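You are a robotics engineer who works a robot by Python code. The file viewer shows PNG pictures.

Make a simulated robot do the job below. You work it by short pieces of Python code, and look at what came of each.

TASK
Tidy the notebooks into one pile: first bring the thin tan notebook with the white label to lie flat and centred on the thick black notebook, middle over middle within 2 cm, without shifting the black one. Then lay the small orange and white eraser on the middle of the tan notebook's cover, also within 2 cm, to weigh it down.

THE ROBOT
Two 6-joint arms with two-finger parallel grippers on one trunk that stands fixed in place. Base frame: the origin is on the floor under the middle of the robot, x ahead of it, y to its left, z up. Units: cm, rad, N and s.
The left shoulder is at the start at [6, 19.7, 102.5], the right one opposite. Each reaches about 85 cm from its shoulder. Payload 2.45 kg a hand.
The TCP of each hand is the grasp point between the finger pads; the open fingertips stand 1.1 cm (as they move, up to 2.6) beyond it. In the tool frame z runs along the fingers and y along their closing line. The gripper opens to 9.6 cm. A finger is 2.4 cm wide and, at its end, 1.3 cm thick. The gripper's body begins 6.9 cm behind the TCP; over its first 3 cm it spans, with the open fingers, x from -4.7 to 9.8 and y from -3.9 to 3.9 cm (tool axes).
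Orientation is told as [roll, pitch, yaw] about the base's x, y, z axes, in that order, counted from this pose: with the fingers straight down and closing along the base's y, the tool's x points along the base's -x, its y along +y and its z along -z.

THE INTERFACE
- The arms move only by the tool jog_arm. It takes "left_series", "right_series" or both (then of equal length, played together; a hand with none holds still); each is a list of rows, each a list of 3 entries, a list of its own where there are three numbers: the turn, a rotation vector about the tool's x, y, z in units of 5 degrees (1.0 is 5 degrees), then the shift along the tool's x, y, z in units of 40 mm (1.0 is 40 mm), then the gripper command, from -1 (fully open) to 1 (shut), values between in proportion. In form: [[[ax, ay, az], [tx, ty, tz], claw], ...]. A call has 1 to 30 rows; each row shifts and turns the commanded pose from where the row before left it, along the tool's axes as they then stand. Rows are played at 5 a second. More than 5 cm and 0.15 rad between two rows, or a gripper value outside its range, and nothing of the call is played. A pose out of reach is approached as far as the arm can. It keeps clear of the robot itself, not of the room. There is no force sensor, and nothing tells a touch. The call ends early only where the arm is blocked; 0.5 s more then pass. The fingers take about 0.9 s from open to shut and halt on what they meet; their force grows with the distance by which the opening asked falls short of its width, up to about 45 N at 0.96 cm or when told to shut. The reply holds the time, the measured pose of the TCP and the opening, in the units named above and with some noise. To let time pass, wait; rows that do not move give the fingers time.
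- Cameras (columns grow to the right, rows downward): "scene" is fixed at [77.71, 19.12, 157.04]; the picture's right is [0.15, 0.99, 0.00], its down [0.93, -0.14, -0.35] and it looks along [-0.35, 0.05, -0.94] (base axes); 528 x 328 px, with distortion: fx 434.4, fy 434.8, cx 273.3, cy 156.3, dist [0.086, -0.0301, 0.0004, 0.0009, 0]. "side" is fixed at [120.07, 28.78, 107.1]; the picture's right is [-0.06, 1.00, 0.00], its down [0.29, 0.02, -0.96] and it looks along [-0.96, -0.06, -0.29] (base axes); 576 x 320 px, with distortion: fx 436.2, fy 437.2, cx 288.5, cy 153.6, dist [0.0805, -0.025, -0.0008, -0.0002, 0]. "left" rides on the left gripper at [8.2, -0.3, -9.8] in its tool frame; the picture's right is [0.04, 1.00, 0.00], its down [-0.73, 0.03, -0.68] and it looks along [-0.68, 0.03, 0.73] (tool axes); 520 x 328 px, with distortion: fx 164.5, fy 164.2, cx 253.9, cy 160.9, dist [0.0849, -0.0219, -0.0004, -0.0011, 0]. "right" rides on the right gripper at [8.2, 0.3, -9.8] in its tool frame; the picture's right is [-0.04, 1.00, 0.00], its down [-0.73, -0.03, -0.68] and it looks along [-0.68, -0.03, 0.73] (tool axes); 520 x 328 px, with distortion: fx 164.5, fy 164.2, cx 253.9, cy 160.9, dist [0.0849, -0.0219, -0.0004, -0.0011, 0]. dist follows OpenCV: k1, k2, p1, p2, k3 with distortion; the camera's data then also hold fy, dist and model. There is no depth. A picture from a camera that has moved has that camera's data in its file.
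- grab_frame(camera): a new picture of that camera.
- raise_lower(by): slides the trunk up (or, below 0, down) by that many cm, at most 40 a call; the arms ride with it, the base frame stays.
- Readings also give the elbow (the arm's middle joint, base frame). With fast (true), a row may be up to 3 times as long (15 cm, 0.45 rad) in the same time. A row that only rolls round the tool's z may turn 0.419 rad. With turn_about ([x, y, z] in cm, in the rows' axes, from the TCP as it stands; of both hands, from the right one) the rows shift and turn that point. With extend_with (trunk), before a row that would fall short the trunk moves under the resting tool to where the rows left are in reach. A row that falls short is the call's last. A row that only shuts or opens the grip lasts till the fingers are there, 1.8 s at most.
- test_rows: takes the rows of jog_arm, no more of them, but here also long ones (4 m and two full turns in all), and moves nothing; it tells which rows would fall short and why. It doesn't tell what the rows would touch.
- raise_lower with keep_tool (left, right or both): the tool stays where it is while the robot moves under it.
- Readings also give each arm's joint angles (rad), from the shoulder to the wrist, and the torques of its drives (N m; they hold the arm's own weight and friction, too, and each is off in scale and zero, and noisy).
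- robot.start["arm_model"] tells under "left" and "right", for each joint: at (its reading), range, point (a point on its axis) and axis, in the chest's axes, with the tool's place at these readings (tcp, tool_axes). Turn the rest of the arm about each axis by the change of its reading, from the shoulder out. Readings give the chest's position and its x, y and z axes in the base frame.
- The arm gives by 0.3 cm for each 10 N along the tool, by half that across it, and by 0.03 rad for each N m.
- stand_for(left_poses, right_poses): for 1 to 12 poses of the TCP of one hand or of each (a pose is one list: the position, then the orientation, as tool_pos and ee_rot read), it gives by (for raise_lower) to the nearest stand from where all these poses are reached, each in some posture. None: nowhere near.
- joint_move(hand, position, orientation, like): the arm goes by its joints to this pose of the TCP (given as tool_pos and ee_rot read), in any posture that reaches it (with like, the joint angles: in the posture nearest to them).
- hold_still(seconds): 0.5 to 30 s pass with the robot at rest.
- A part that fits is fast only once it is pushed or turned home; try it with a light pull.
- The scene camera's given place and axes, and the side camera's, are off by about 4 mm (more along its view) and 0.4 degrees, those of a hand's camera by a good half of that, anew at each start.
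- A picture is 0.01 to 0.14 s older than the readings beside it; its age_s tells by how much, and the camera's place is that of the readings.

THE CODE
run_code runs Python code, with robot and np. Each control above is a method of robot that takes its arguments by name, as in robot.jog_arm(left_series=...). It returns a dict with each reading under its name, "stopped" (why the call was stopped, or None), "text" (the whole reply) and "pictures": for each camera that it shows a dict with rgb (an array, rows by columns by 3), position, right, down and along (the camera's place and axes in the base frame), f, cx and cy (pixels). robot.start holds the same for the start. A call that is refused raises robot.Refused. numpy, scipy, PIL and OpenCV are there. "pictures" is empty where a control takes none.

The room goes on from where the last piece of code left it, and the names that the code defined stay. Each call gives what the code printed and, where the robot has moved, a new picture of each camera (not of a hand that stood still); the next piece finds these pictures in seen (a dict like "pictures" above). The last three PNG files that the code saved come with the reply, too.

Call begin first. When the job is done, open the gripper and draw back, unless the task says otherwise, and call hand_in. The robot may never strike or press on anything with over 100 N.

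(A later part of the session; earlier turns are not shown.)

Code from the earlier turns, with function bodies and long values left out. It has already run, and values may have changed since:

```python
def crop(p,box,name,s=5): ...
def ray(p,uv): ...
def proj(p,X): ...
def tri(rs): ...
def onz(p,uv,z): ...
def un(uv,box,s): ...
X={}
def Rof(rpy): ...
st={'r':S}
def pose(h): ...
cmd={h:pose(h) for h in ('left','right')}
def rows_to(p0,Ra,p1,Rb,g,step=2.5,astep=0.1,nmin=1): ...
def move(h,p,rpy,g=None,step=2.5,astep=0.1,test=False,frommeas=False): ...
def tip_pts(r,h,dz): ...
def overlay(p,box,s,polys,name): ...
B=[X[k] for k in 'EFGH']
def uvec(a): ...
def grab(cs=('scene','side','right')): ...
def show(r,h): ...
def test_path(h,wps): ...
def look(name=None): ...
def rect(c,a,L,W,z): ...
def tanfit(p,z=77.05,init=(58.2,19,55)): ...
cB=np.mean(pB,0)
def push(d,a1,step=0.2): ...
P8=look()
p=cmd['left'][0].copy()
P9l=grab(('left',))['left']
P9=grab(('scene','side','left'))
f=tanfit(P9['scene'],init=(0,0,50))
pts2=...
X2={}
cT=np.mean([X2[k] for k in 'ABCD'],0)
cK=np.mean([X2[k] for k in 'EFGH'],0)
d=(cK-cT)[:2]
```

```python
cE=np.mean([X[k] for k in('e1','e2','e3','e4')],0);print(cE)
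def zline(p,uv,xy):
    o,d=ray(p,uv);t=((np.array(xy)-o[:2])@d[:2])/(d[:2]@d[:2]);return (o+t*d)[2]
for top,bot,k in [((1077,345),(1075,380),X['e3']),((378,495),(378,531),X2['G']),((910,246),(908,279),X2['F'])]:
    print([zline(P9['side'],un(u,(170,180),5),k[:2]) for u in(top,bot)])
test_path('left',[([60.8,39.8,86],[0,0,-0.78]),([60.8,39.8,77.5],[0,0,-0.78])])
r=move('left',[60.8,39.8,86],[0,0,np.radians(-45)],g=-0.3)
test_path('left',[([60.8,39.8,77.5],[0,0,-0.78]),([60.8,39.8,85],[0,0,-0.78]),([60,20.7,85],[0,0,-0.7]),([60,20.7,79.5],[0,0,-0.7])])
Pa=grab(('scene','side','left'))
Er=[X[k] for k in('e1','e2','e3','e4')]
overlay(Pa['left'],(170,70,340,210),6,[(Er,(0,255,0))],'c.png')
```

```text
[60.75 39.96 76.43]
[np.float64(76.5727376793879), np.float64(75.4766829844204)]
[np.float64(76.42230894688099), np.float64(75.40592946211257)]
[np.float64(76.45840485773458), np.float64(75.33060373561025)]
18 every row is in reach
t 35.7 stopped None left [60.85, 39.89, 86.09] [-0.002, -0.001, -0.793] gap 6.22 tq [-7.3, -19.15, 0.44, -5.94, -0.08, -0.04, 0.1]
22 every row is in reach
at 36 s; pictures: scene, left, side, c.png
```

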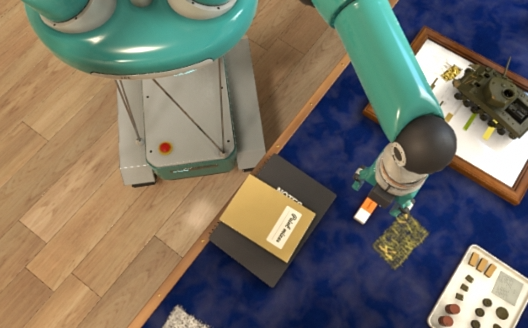

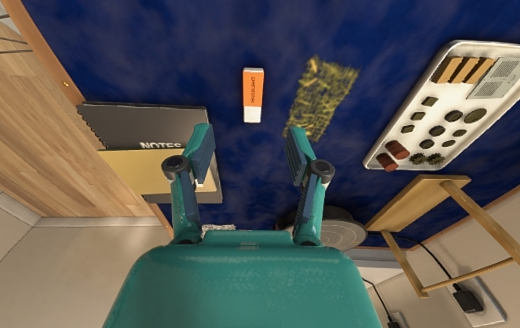

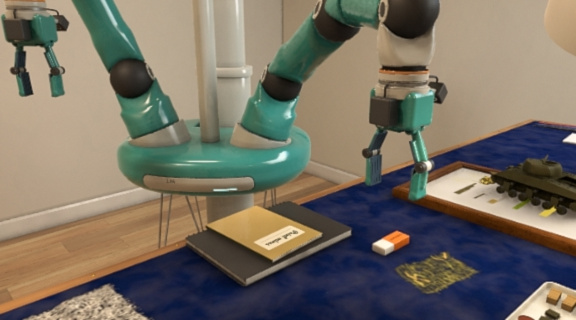

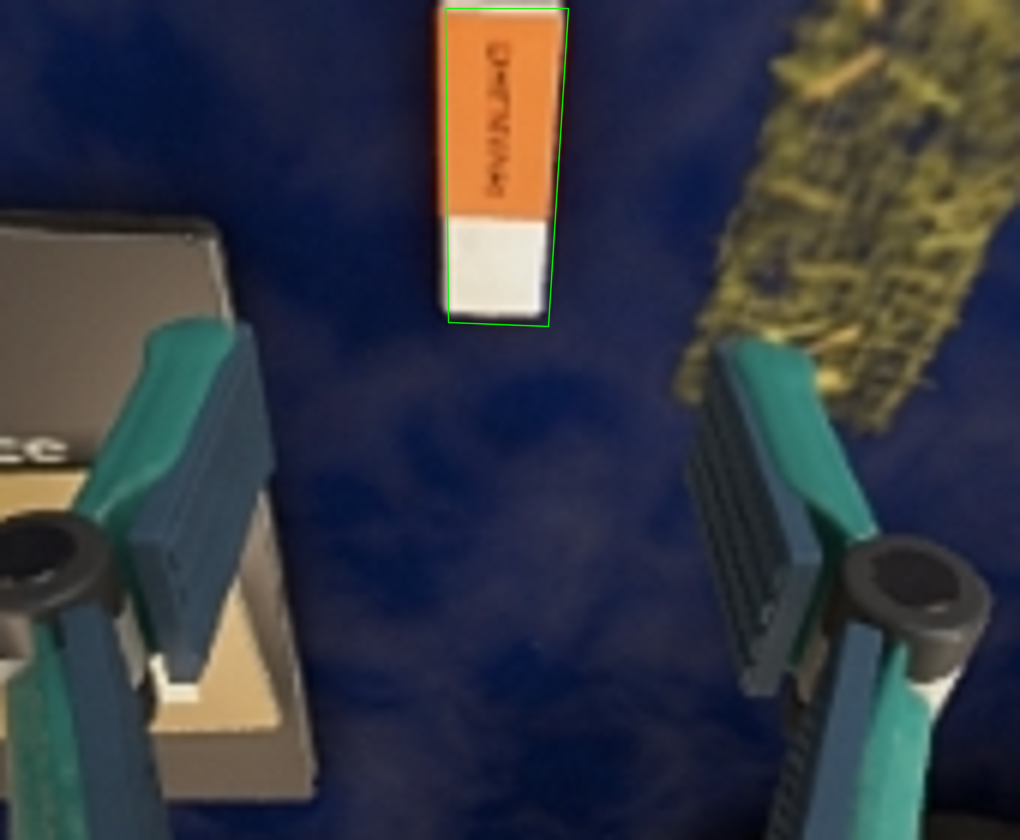

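```python
r=move('left',[60.6,39.9,80.5],[0,0,np.radians(-45)],g=0.1,step=1.5)
r=move('left',[60.6,39.9,78.0],[0,0,np.radians(-45)],step=0.5)
Pb=grab(('scene','side','left'))
overlay(Pb['left'],(170,90,340,230),6,[],'c.png')
overlay(Pb['side'],(340,190,440,270),10,[],'a.png')
```

```text
t 37.0 stopped None left [60.71, 39.7, 80.47] [0.0, -0.002, -0.792] gap 4.28 tq [-6.62, -19.68, 0.43, -5.99, 0.04, 0.04, 0.06]
t 38.2 stopped None left [60.74, 39.78, 78.15] [-0.002, -0.002, -0.792] gap 4.28 tq [-6.74, -19.5, 0.39, -6.43, -0.07, -0.06, 0.08]
at 38 s; pictures: scene, left, side, c.png, a.png
```

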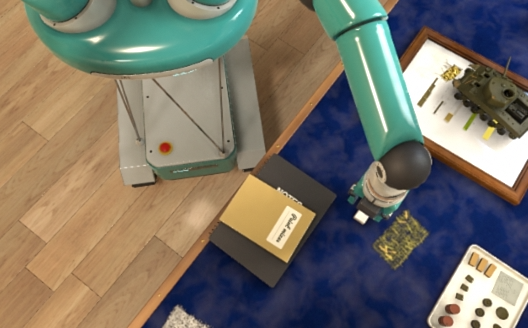

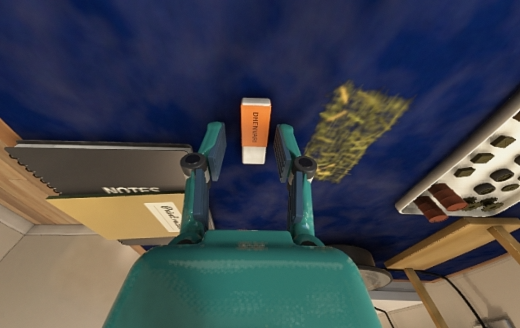

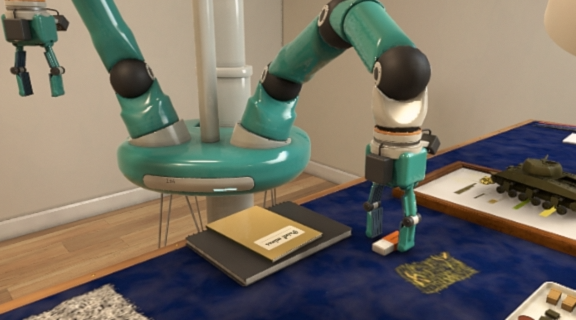

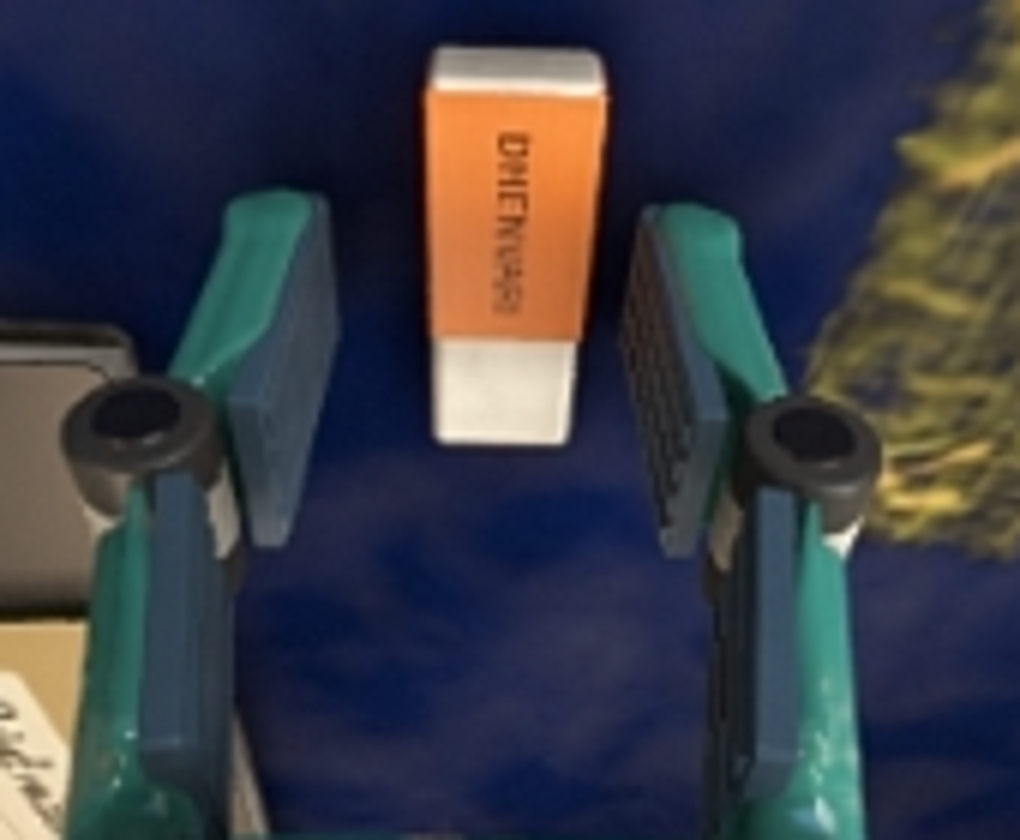

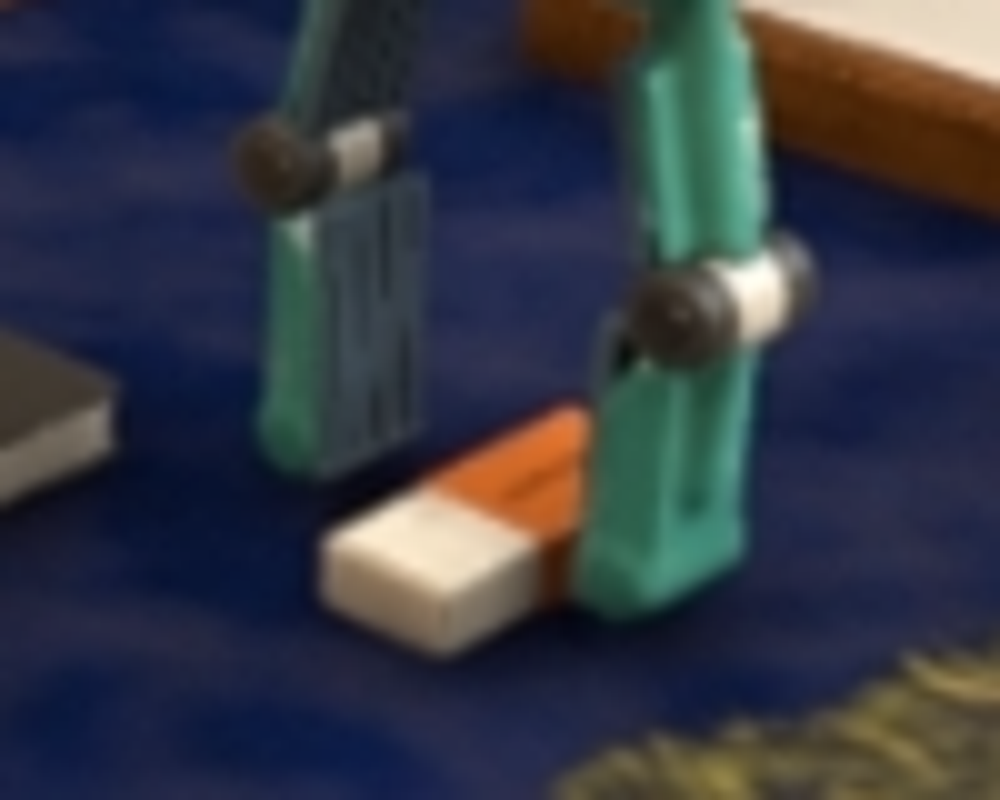

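```python
p=cmd['left'][0].copy();p[:2]+=0.3*uvec(45);p[2]-=0.15
r=move('left',p,[0,0,np.radians(-45)],step=0.2)
r=move('left',p,[0,0,np.radians(-45)],g=0.45)
r=move('left',p,[0,0,np.radians(-45)],g=0.66)
r=robot.hold_still(seconds=0.5);st['r']=r;show(r,'left');rg=r
Pg=grab(('scene','side','left'))
p[2]+=1.5
r=move('left',p,[0,0,np.radians(-45)],step=0.5)
p[2]=84
r=move('left',p,[0,0,np.radians(-45)],step=1.5)
Pc=grab(('scene','side','left'))
overlay(Pg['left'],(170,90,340,230),5,[],'b.png')
overlay(Pc['left'],(170,90,340,230),5,[],'c.png')
overlay(Pc['side'],(340,160,440,270),8,[],'a.png')
```

```text
t 39.0 stopped None left [60.96, 40.1, 77.8] [-0.002, -0.002, -0.792] gap 4.28 tq [-6.8, -19.19, 0.28, -6.45, 0.03, 0.13, 0.04]
t 39.7 stopped None left [60.96, 40.05, 77.8] [-0.002, -0.002, -0.792] gap 2.58 tq [-6.73, -19.35, 0.44, -6.04, -0.02, 0.04, 0.06]
t 40.5 stopped None left [60.96, 40.06, 77.81] [-0.002, -0.002, -0.792] gap 2.22 tq [-6.9, -19.15, 0.46, -6.37, -0.02, 0.05, 0.07]
t 41.0 stopped None left [60.96, 40.06, 77.8] [-0.002, -0.002, -0.792] gap 2.22 tq [-6.76, -19.56, 0.45, -6.19, 0.0, 0.03, 0.05]
t 42.1 stopped None left [60.97, 40.04, 79.4] [-0.002, -0.002, -0.792] gap 2.22 tq [-6.63, -19.99, 0.48, -6.12, 0.01, -0.04, 0.11]
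t 43.4 stopped None left [60.97, 40.04, 84.11] [-0.002, -0.002, -0.792] gap 2.22 tq [-6.31, -19.99, 0.51, -6.2, -0.05, 0.09, 0.04]
at 43 s; pictures: scene, left, side, b.png, c.png, a.png
```

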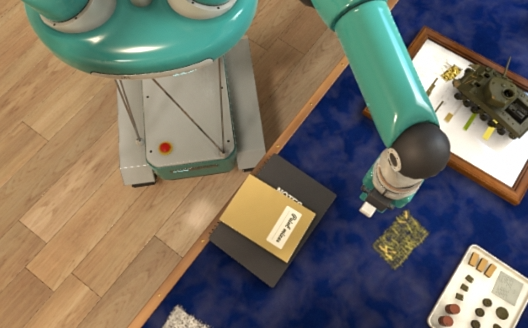

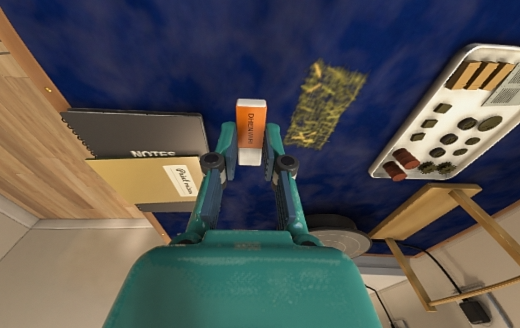

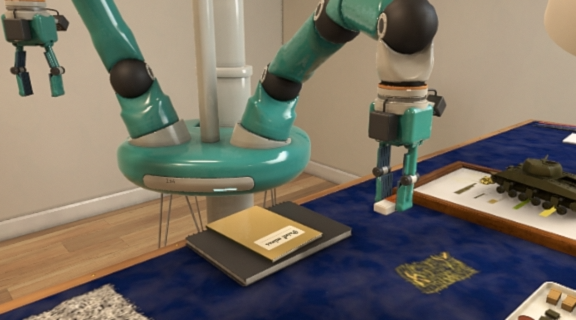

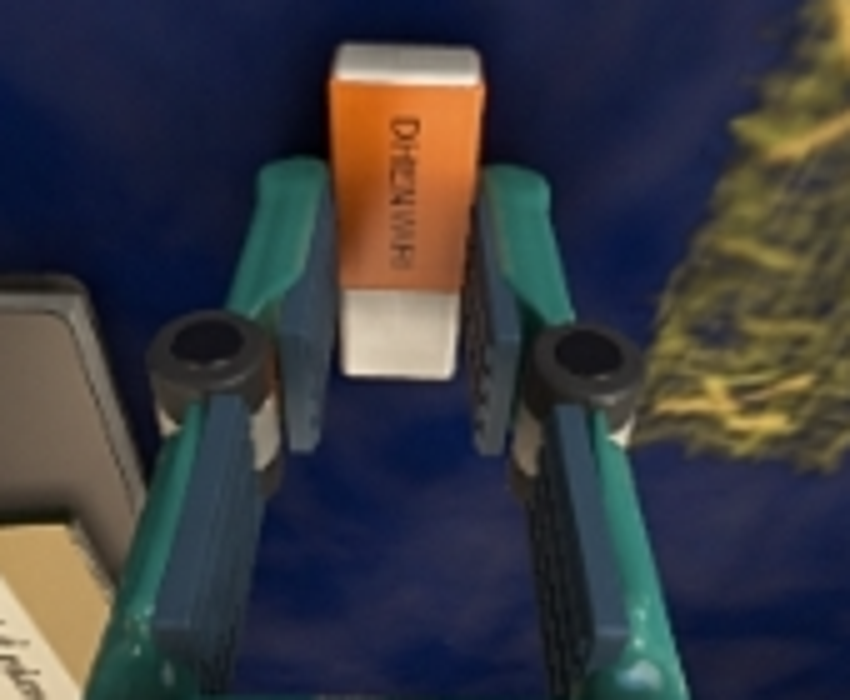

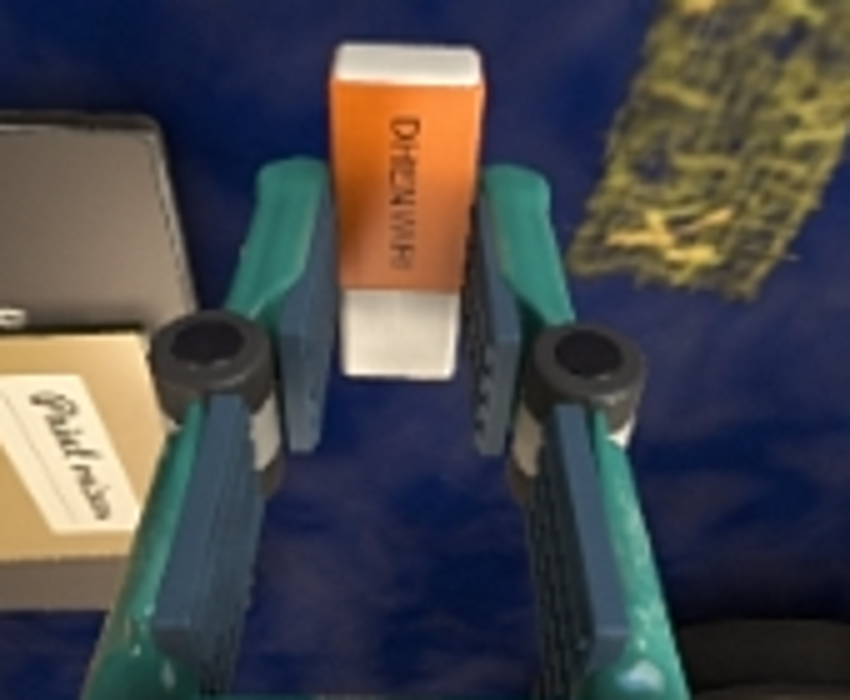

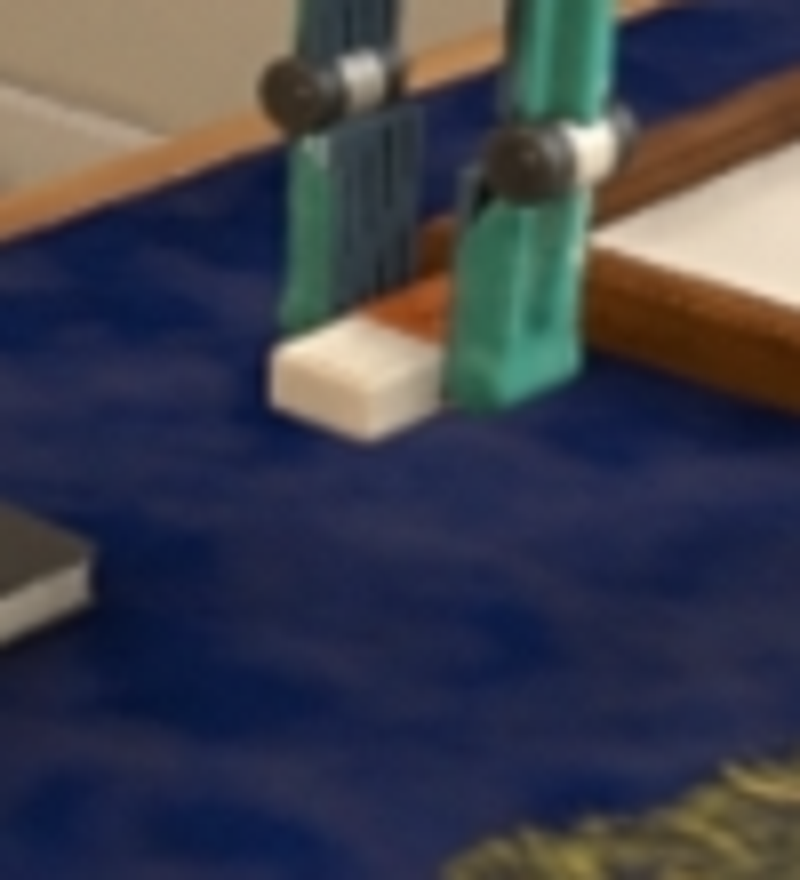

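```python
tgt=cT[:2]+np.array([0.1,0.0]);print(tgt)
r=move('left',[*tgt,84],[0,0,np.radians(-40.5)],step=1.5)
r=move('left',[*tgt,80.6],[0,0,np.radians(-40.5)],step=0.8)
Pd=grab(('scene','side','left'))
T2=[X2[k] for k in 'ABCD']
overlay(Pd['left'],(130,60,380,230),5,[(T2,(0,255,0)),([cT],(0,255,0))],'c.png')
overlay(Pd['side'],(190,170,340,280),7,[(T2,(0,255,0)),([cT],(0,255,0))],'a.png')
```

```text
[59.95 20.91]
t 46.4 stopped None left [59.87, 20.89, 83.96] [-0.006, 0.001, -0.714] gap 2.22 tq [-5.98, -17.13, 0.42, -6.47, 0.06, 0.08, 0.01]
t 47.8 stopped None left [59.93, 20.81, 80.55] [-0.007, 0.002, -0.716] gap 2.22 tq [-6.55, -17.29, 0.37, -6.38, -0.02, -0.02, 0.05]
at 48 s; pictures: scene, left, side, c.png, a.png
```

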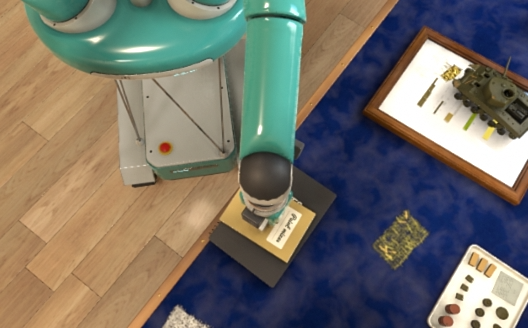

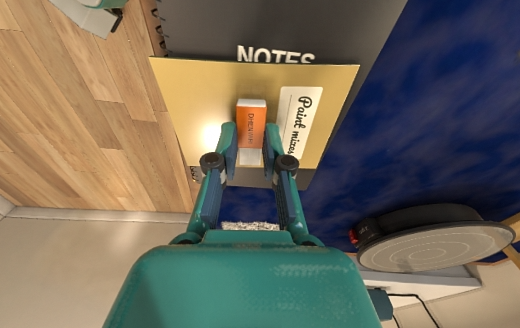

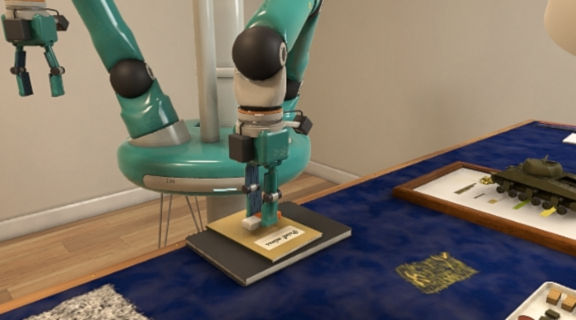

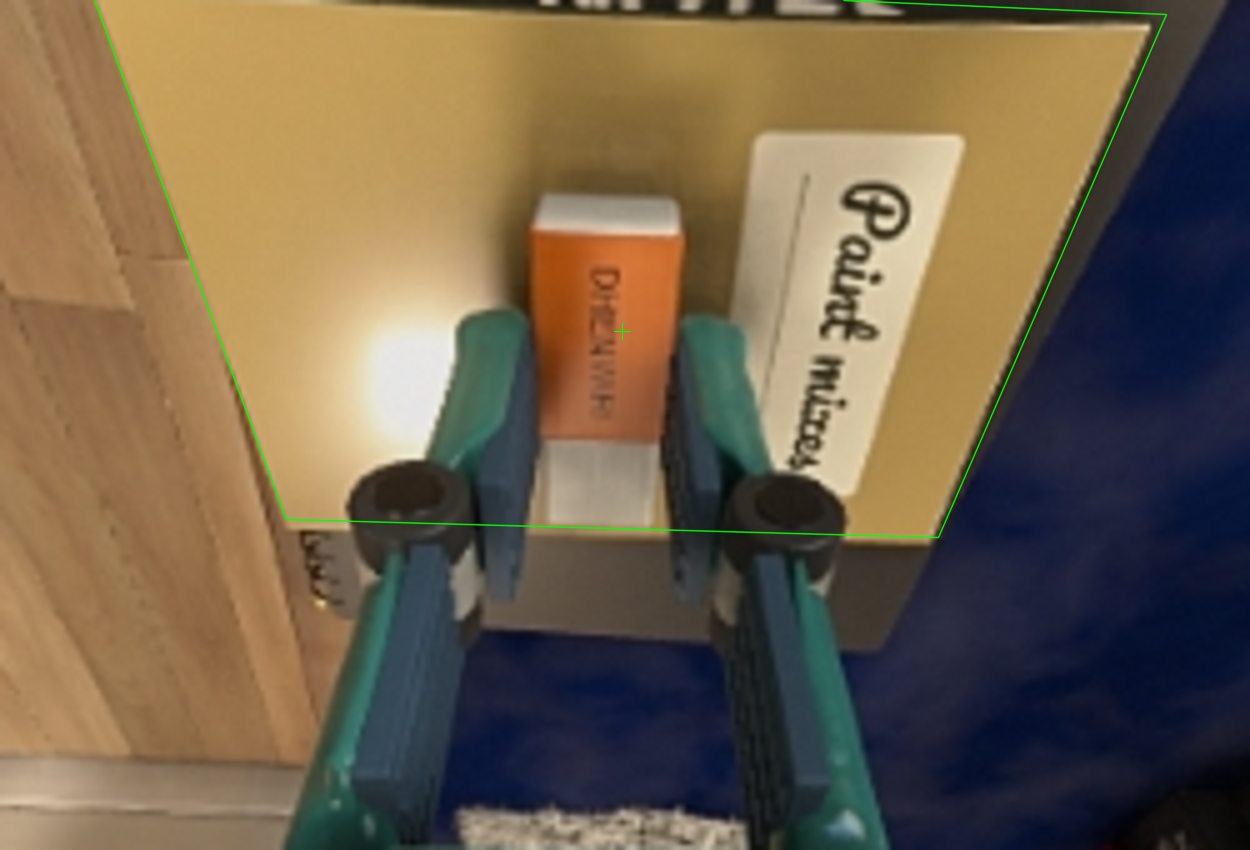

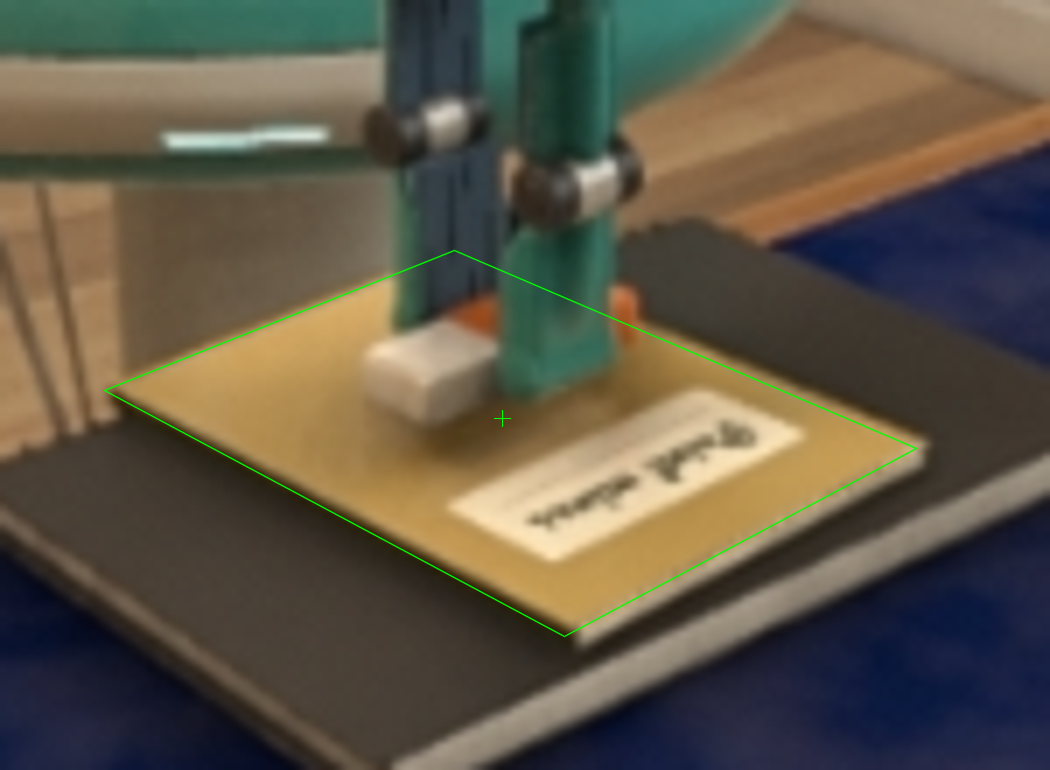

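```python
r=move('left',[tgt[0]+0.1,tgt[1],79.55],[0.004,0,np.radians(-40.5)],step=0.2)
Pe=grab(('scene','side','left'))
overlay(Pe['left'],(130,60,380,230),5,[],'c.png')
overlay(Pe['side'],(190,170,340,280),7,[([cT],(0,255,0))],'a.png')
```

```text
t 49.2 stopped None left [60.0, 20.91, 79.77] [0.005, 0.0, -0.714] gap 2.22 tq [-6.01, -16.34, 0.48, -5.78, -0.04, 0.15, 0.01]
at 49 s; pictures: scene, left, side, c.png, a.png
```

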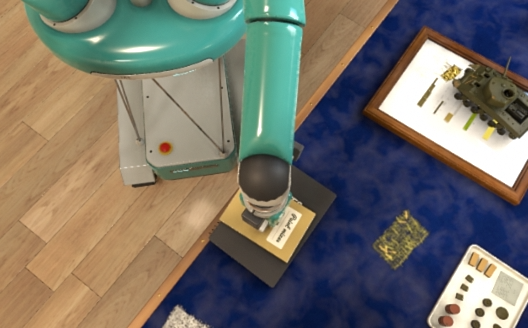

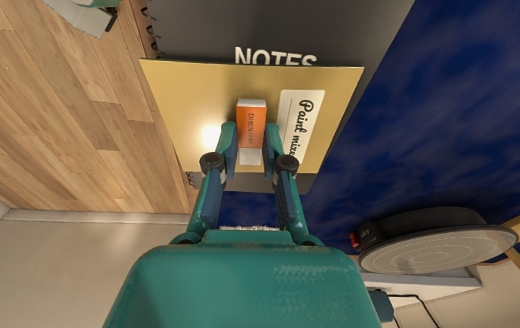

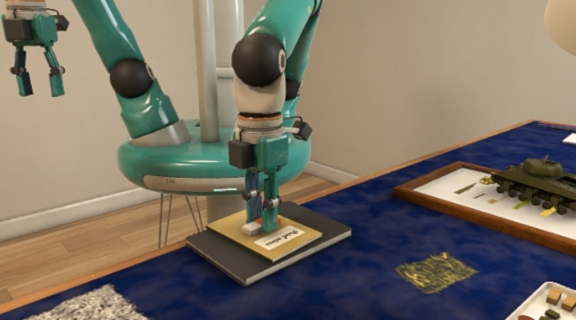

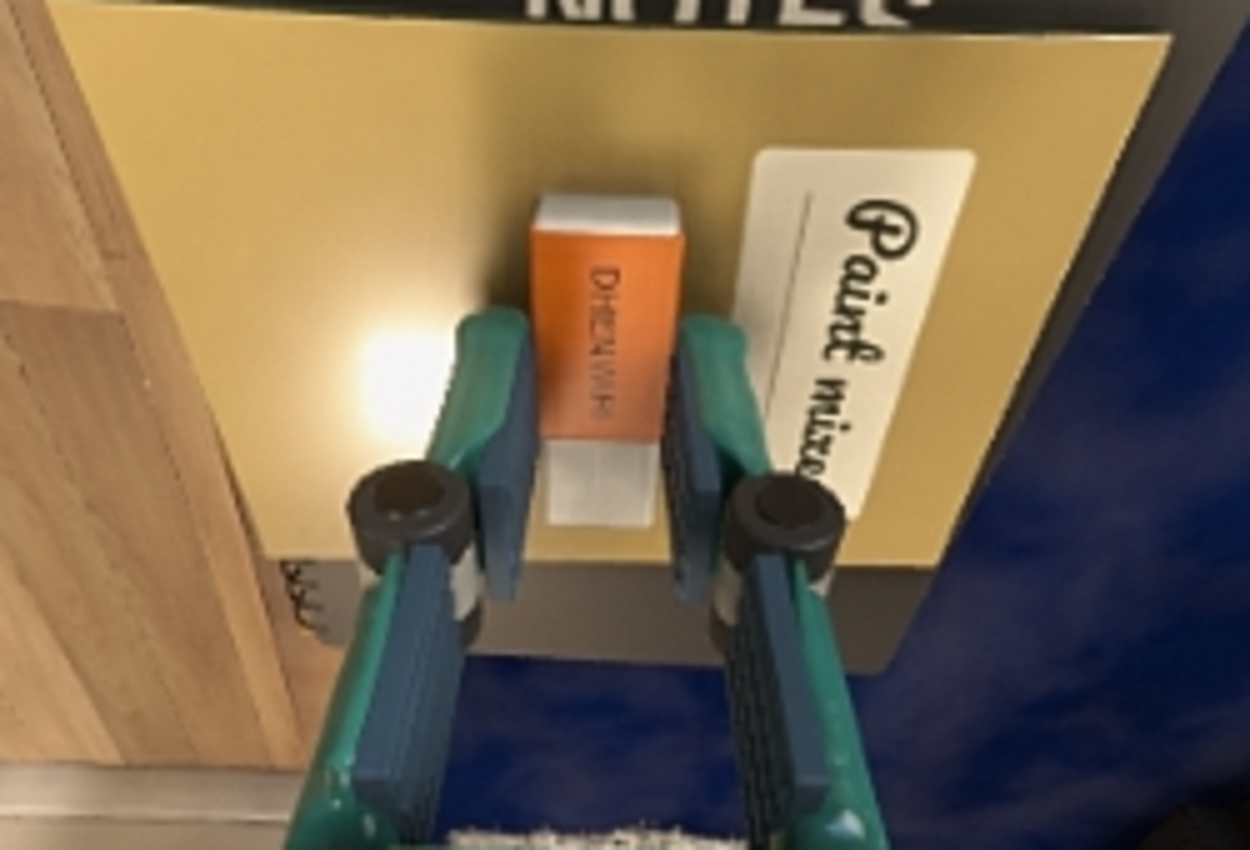

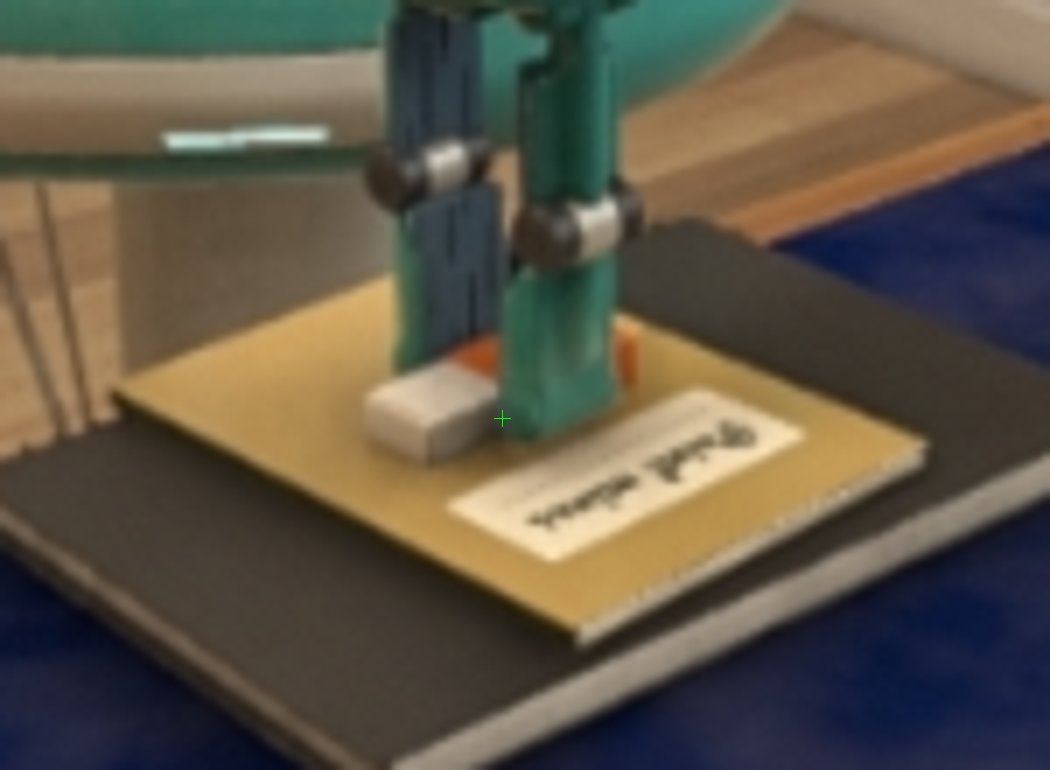

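```python
p=cmd['left'][0].copy();p[2]-=0.2;o=[0.004,0,np.radians(-40.5)]
r=move('left',p,o,step=0.1)
r=move('left',p,o,g=0.45)
r=move('left',p,o,g=0.0)
p[2]=83
r=move('left',p,o,step=0.8)
p[2]=90
r=move('left',p,o,g=-1,step=2)
Pf0=grab(('left',))['left']
r=move('left',[40,34,98],[0,0,0],step=2.5)
r=robot.hold_still(seconds=2);st['r']=r
Pf=grab(('scene','side','left'))
crop(Pf['scene'],(190,130,410,300),'a.png',5)
crop(Pf['side'],(170,180,430,300),'b.png',5)
crop(Pf0,(160,10,360,160),'c.png',6)
```

```text
t 50.0 stopped None left [59.99, 20.94, 79.76] [0.005, -0.002, -0.714] gap 2.22 tq [-4.73, -14.68, 0.41, -4.79, -0.3, 0.25, 0.0]
t 50.7 stopped None left [59.95, 20.7, 79.56] [0.003, -0.002, -0.714] gap 2.6 tq [-6.09, -16.75, 0.37, -4.82, -0.07, 0.22, 0.1]
t 51.5 stopped None left [59.94, 20.67, 79.34] [0.003, 0.0, -0.714] gap 4.79 tq [-6.64, -17.05, 0.36, -6.21, -0.04, 0.0, 0.04]
t 53.0 stopped None left [59.87, 20.85, 83.14] [0.003, -0.002, -0.714] gap 4.79 tq [-6.74, -16.8, 0.39, -6.43, 0.02, 0.09, 0.04]
t 54.3 stopped None left [60.01, 20.85, 90.16] [-0.002, 0.0, -0.716] gap 9.61 tq [-6.52, -16.17, 0.32, -6.6, 0.04, 0.15, 0.01]
t 56.9 stopped None left [40.09, 33.76, 97.96] [-0.001, 0.002, -0.007] gap 9.61 tq [-3.79, -8.25, 0.35, -6.66, -0.05, 0.15, 0.1]
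at 59 s; pictures: scene, left, side, a.png, b.png, c.png
```

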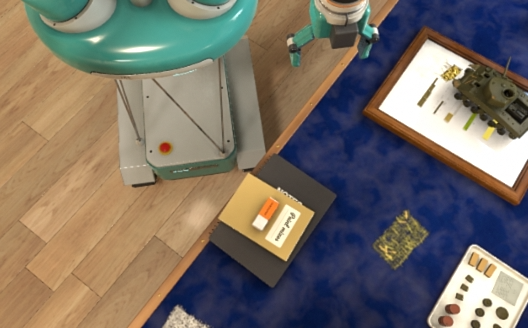

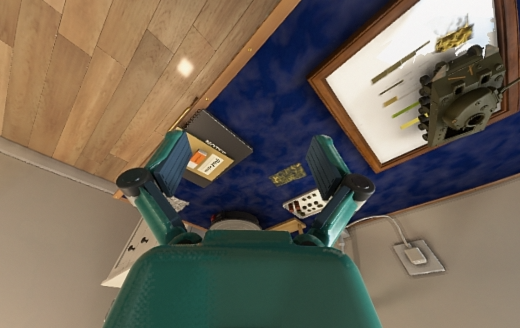

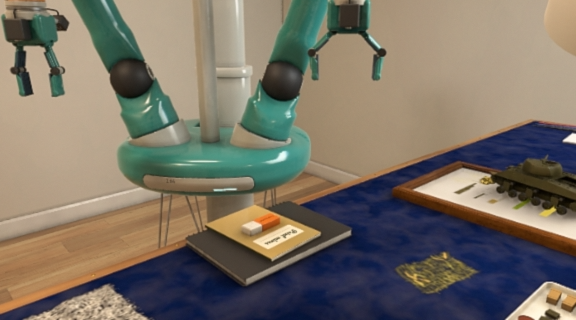

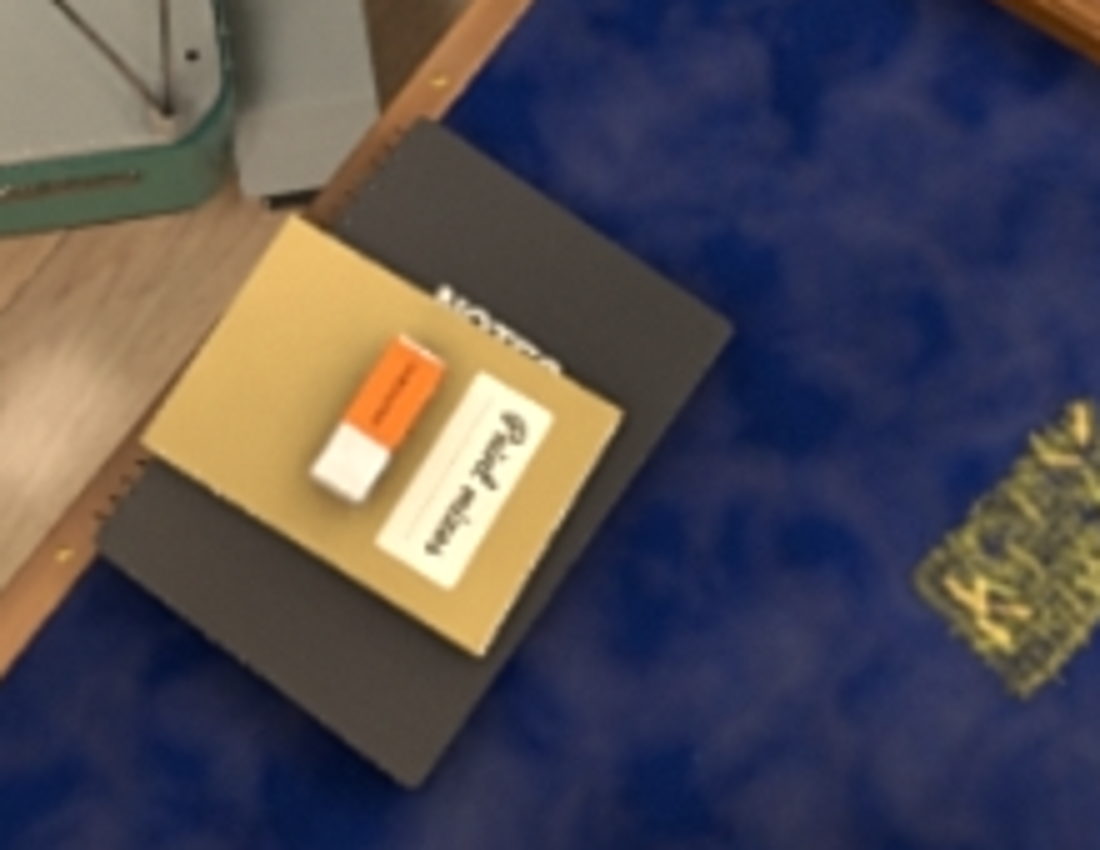

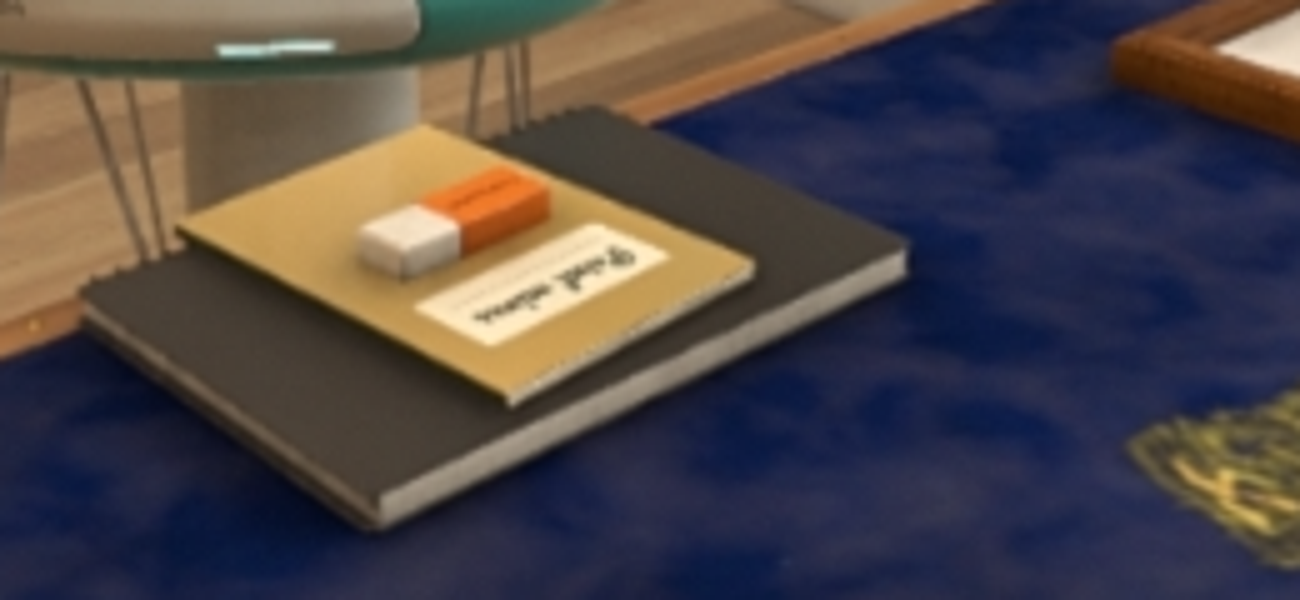

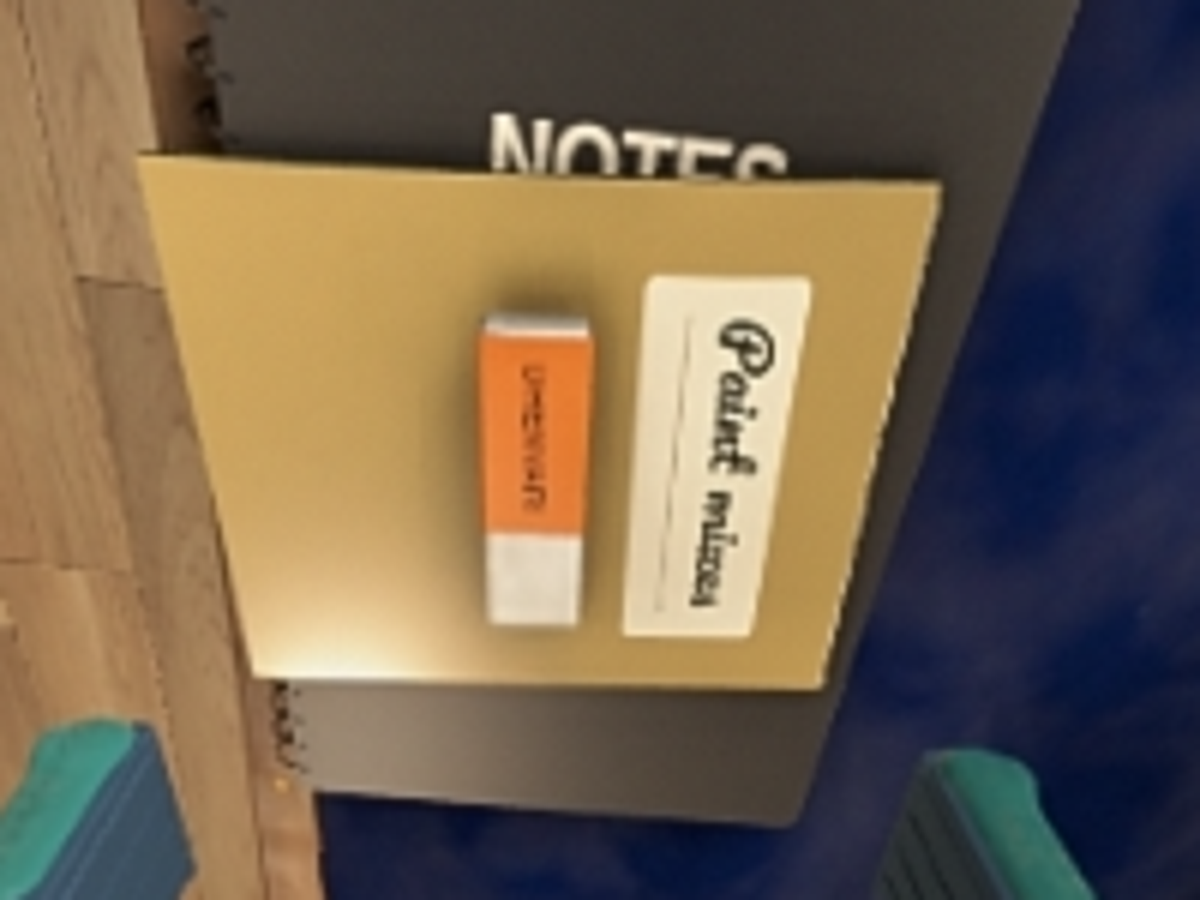

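```python
pts3={'A':((293,213),(423,124)),'B':((624,413),(755,263)),'C':((481,657),(507,398)),'D':((140,440),(176,224)),
'E':((428,119),(603,107)),'F':((735,329),(910,246)),'G':((413,789),(378,495)),'H':((94,536),(79,291)),
'e1':((400,333),(503,163)),'e2':((447,363),(551,186)),'e3':((358,504),(405,250)),'e4':((308,472),(358,228))}
X3={}
for k,(a,b) in pts3.items():
    X3[k],e=tri([ray(Pf['scene'],un(a,(190,130),5)),ray(Pf['side'],un(b,(170,180),5))]);print(k,X3[k])
cT3=np.mean([X3[k] for k in 'ABCD'],0);cK3=np.mean([X3[k] for k in 'EFGH'],0);cE3=np.mean([X3[k] for k in ('e1','e2','e3','e4')],0);d=(cK3-cT3)[:2]
print(cT3,cK3,d,np.linalg.norm(d),d@uvec(45),d@uvec(135),'eraser',cE3-cT3)
print(tanfit(Pf['scene'],init=(0,0,50)))
```

```text
A [50.77 18.41 77.11]
B [60.4  29.71 77.04]
C [68.34 23.02 76.89]
D [58.67 11.69 76.98]
E [47.46 24.33 76.48]
F [57.69 34.57 76.41]
G [72.36 20.06 76.41]
H [61.81  9.55 76.27]
e1 [56.44 21.78 78.29]
e2 [57.8  23.38 78.17]
e3 [62.49 19.43 78.19]
e4 [61.05 17.79 78.15]
[59.54 20.71 77.  ] [59.83 22.13 76.39] [0.28 1.42] 1.4452119851687117 1.2028582384053337 0.8011053241463985 eraser [-0.1  -0.11  1.2 ]
[59.49 20.33 49.73 14.67 10.35]
at 59 s; pictures: none, as the robot has not moved
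```

```python
r=robot.jog_arm(right_series=[[[0,0,0],[0,0,0],-1]])
r=robot.hold_still(seconds=2);st['r']=r;show(r,'left');show(r,'right')
Pz=grab(('scene',));print(tanfit(Pz['scene'],init=(0,0,50)))
```

```text
t 61.7 stopped None left [40.13, 33.76, 97.96] [0.001, 0.004, -0.008] gap 9.61 tq [-3.14, -8.76, 0.41, -6.36, 0.01, 0.09, 0.05]
t 61.7 stopped None right [37.98, -23.97, 95.31] [0.001, 0.006, 0.0] gap 9.62 tq [-3.25, -7.51, -1.21, -6.72, 0.01, -0.28, 0.0]
[59.49 20.33 49.81 14.68 10.36]
at 62 s; pictures: scene, right, side
```

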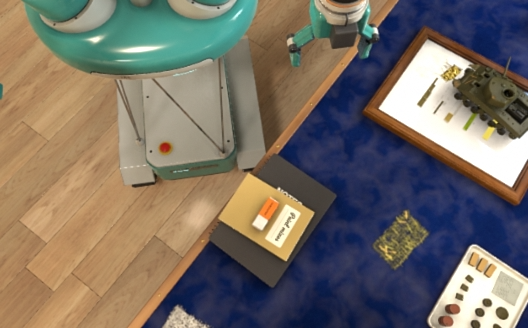

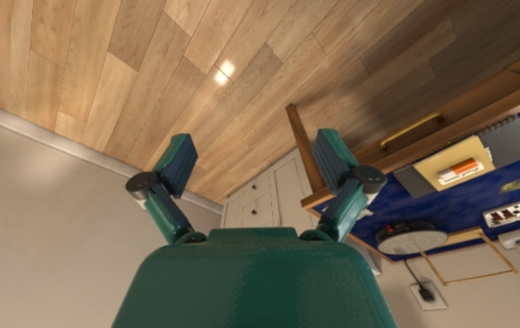

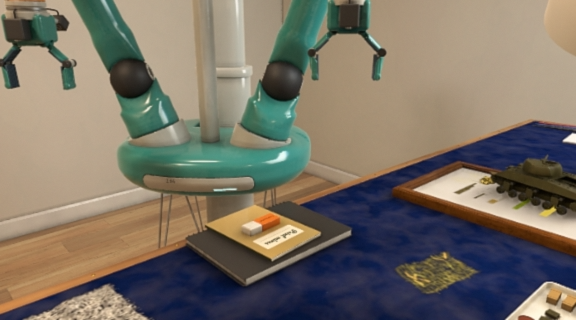

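Request:
hand_in()

```text
Handed in.
```

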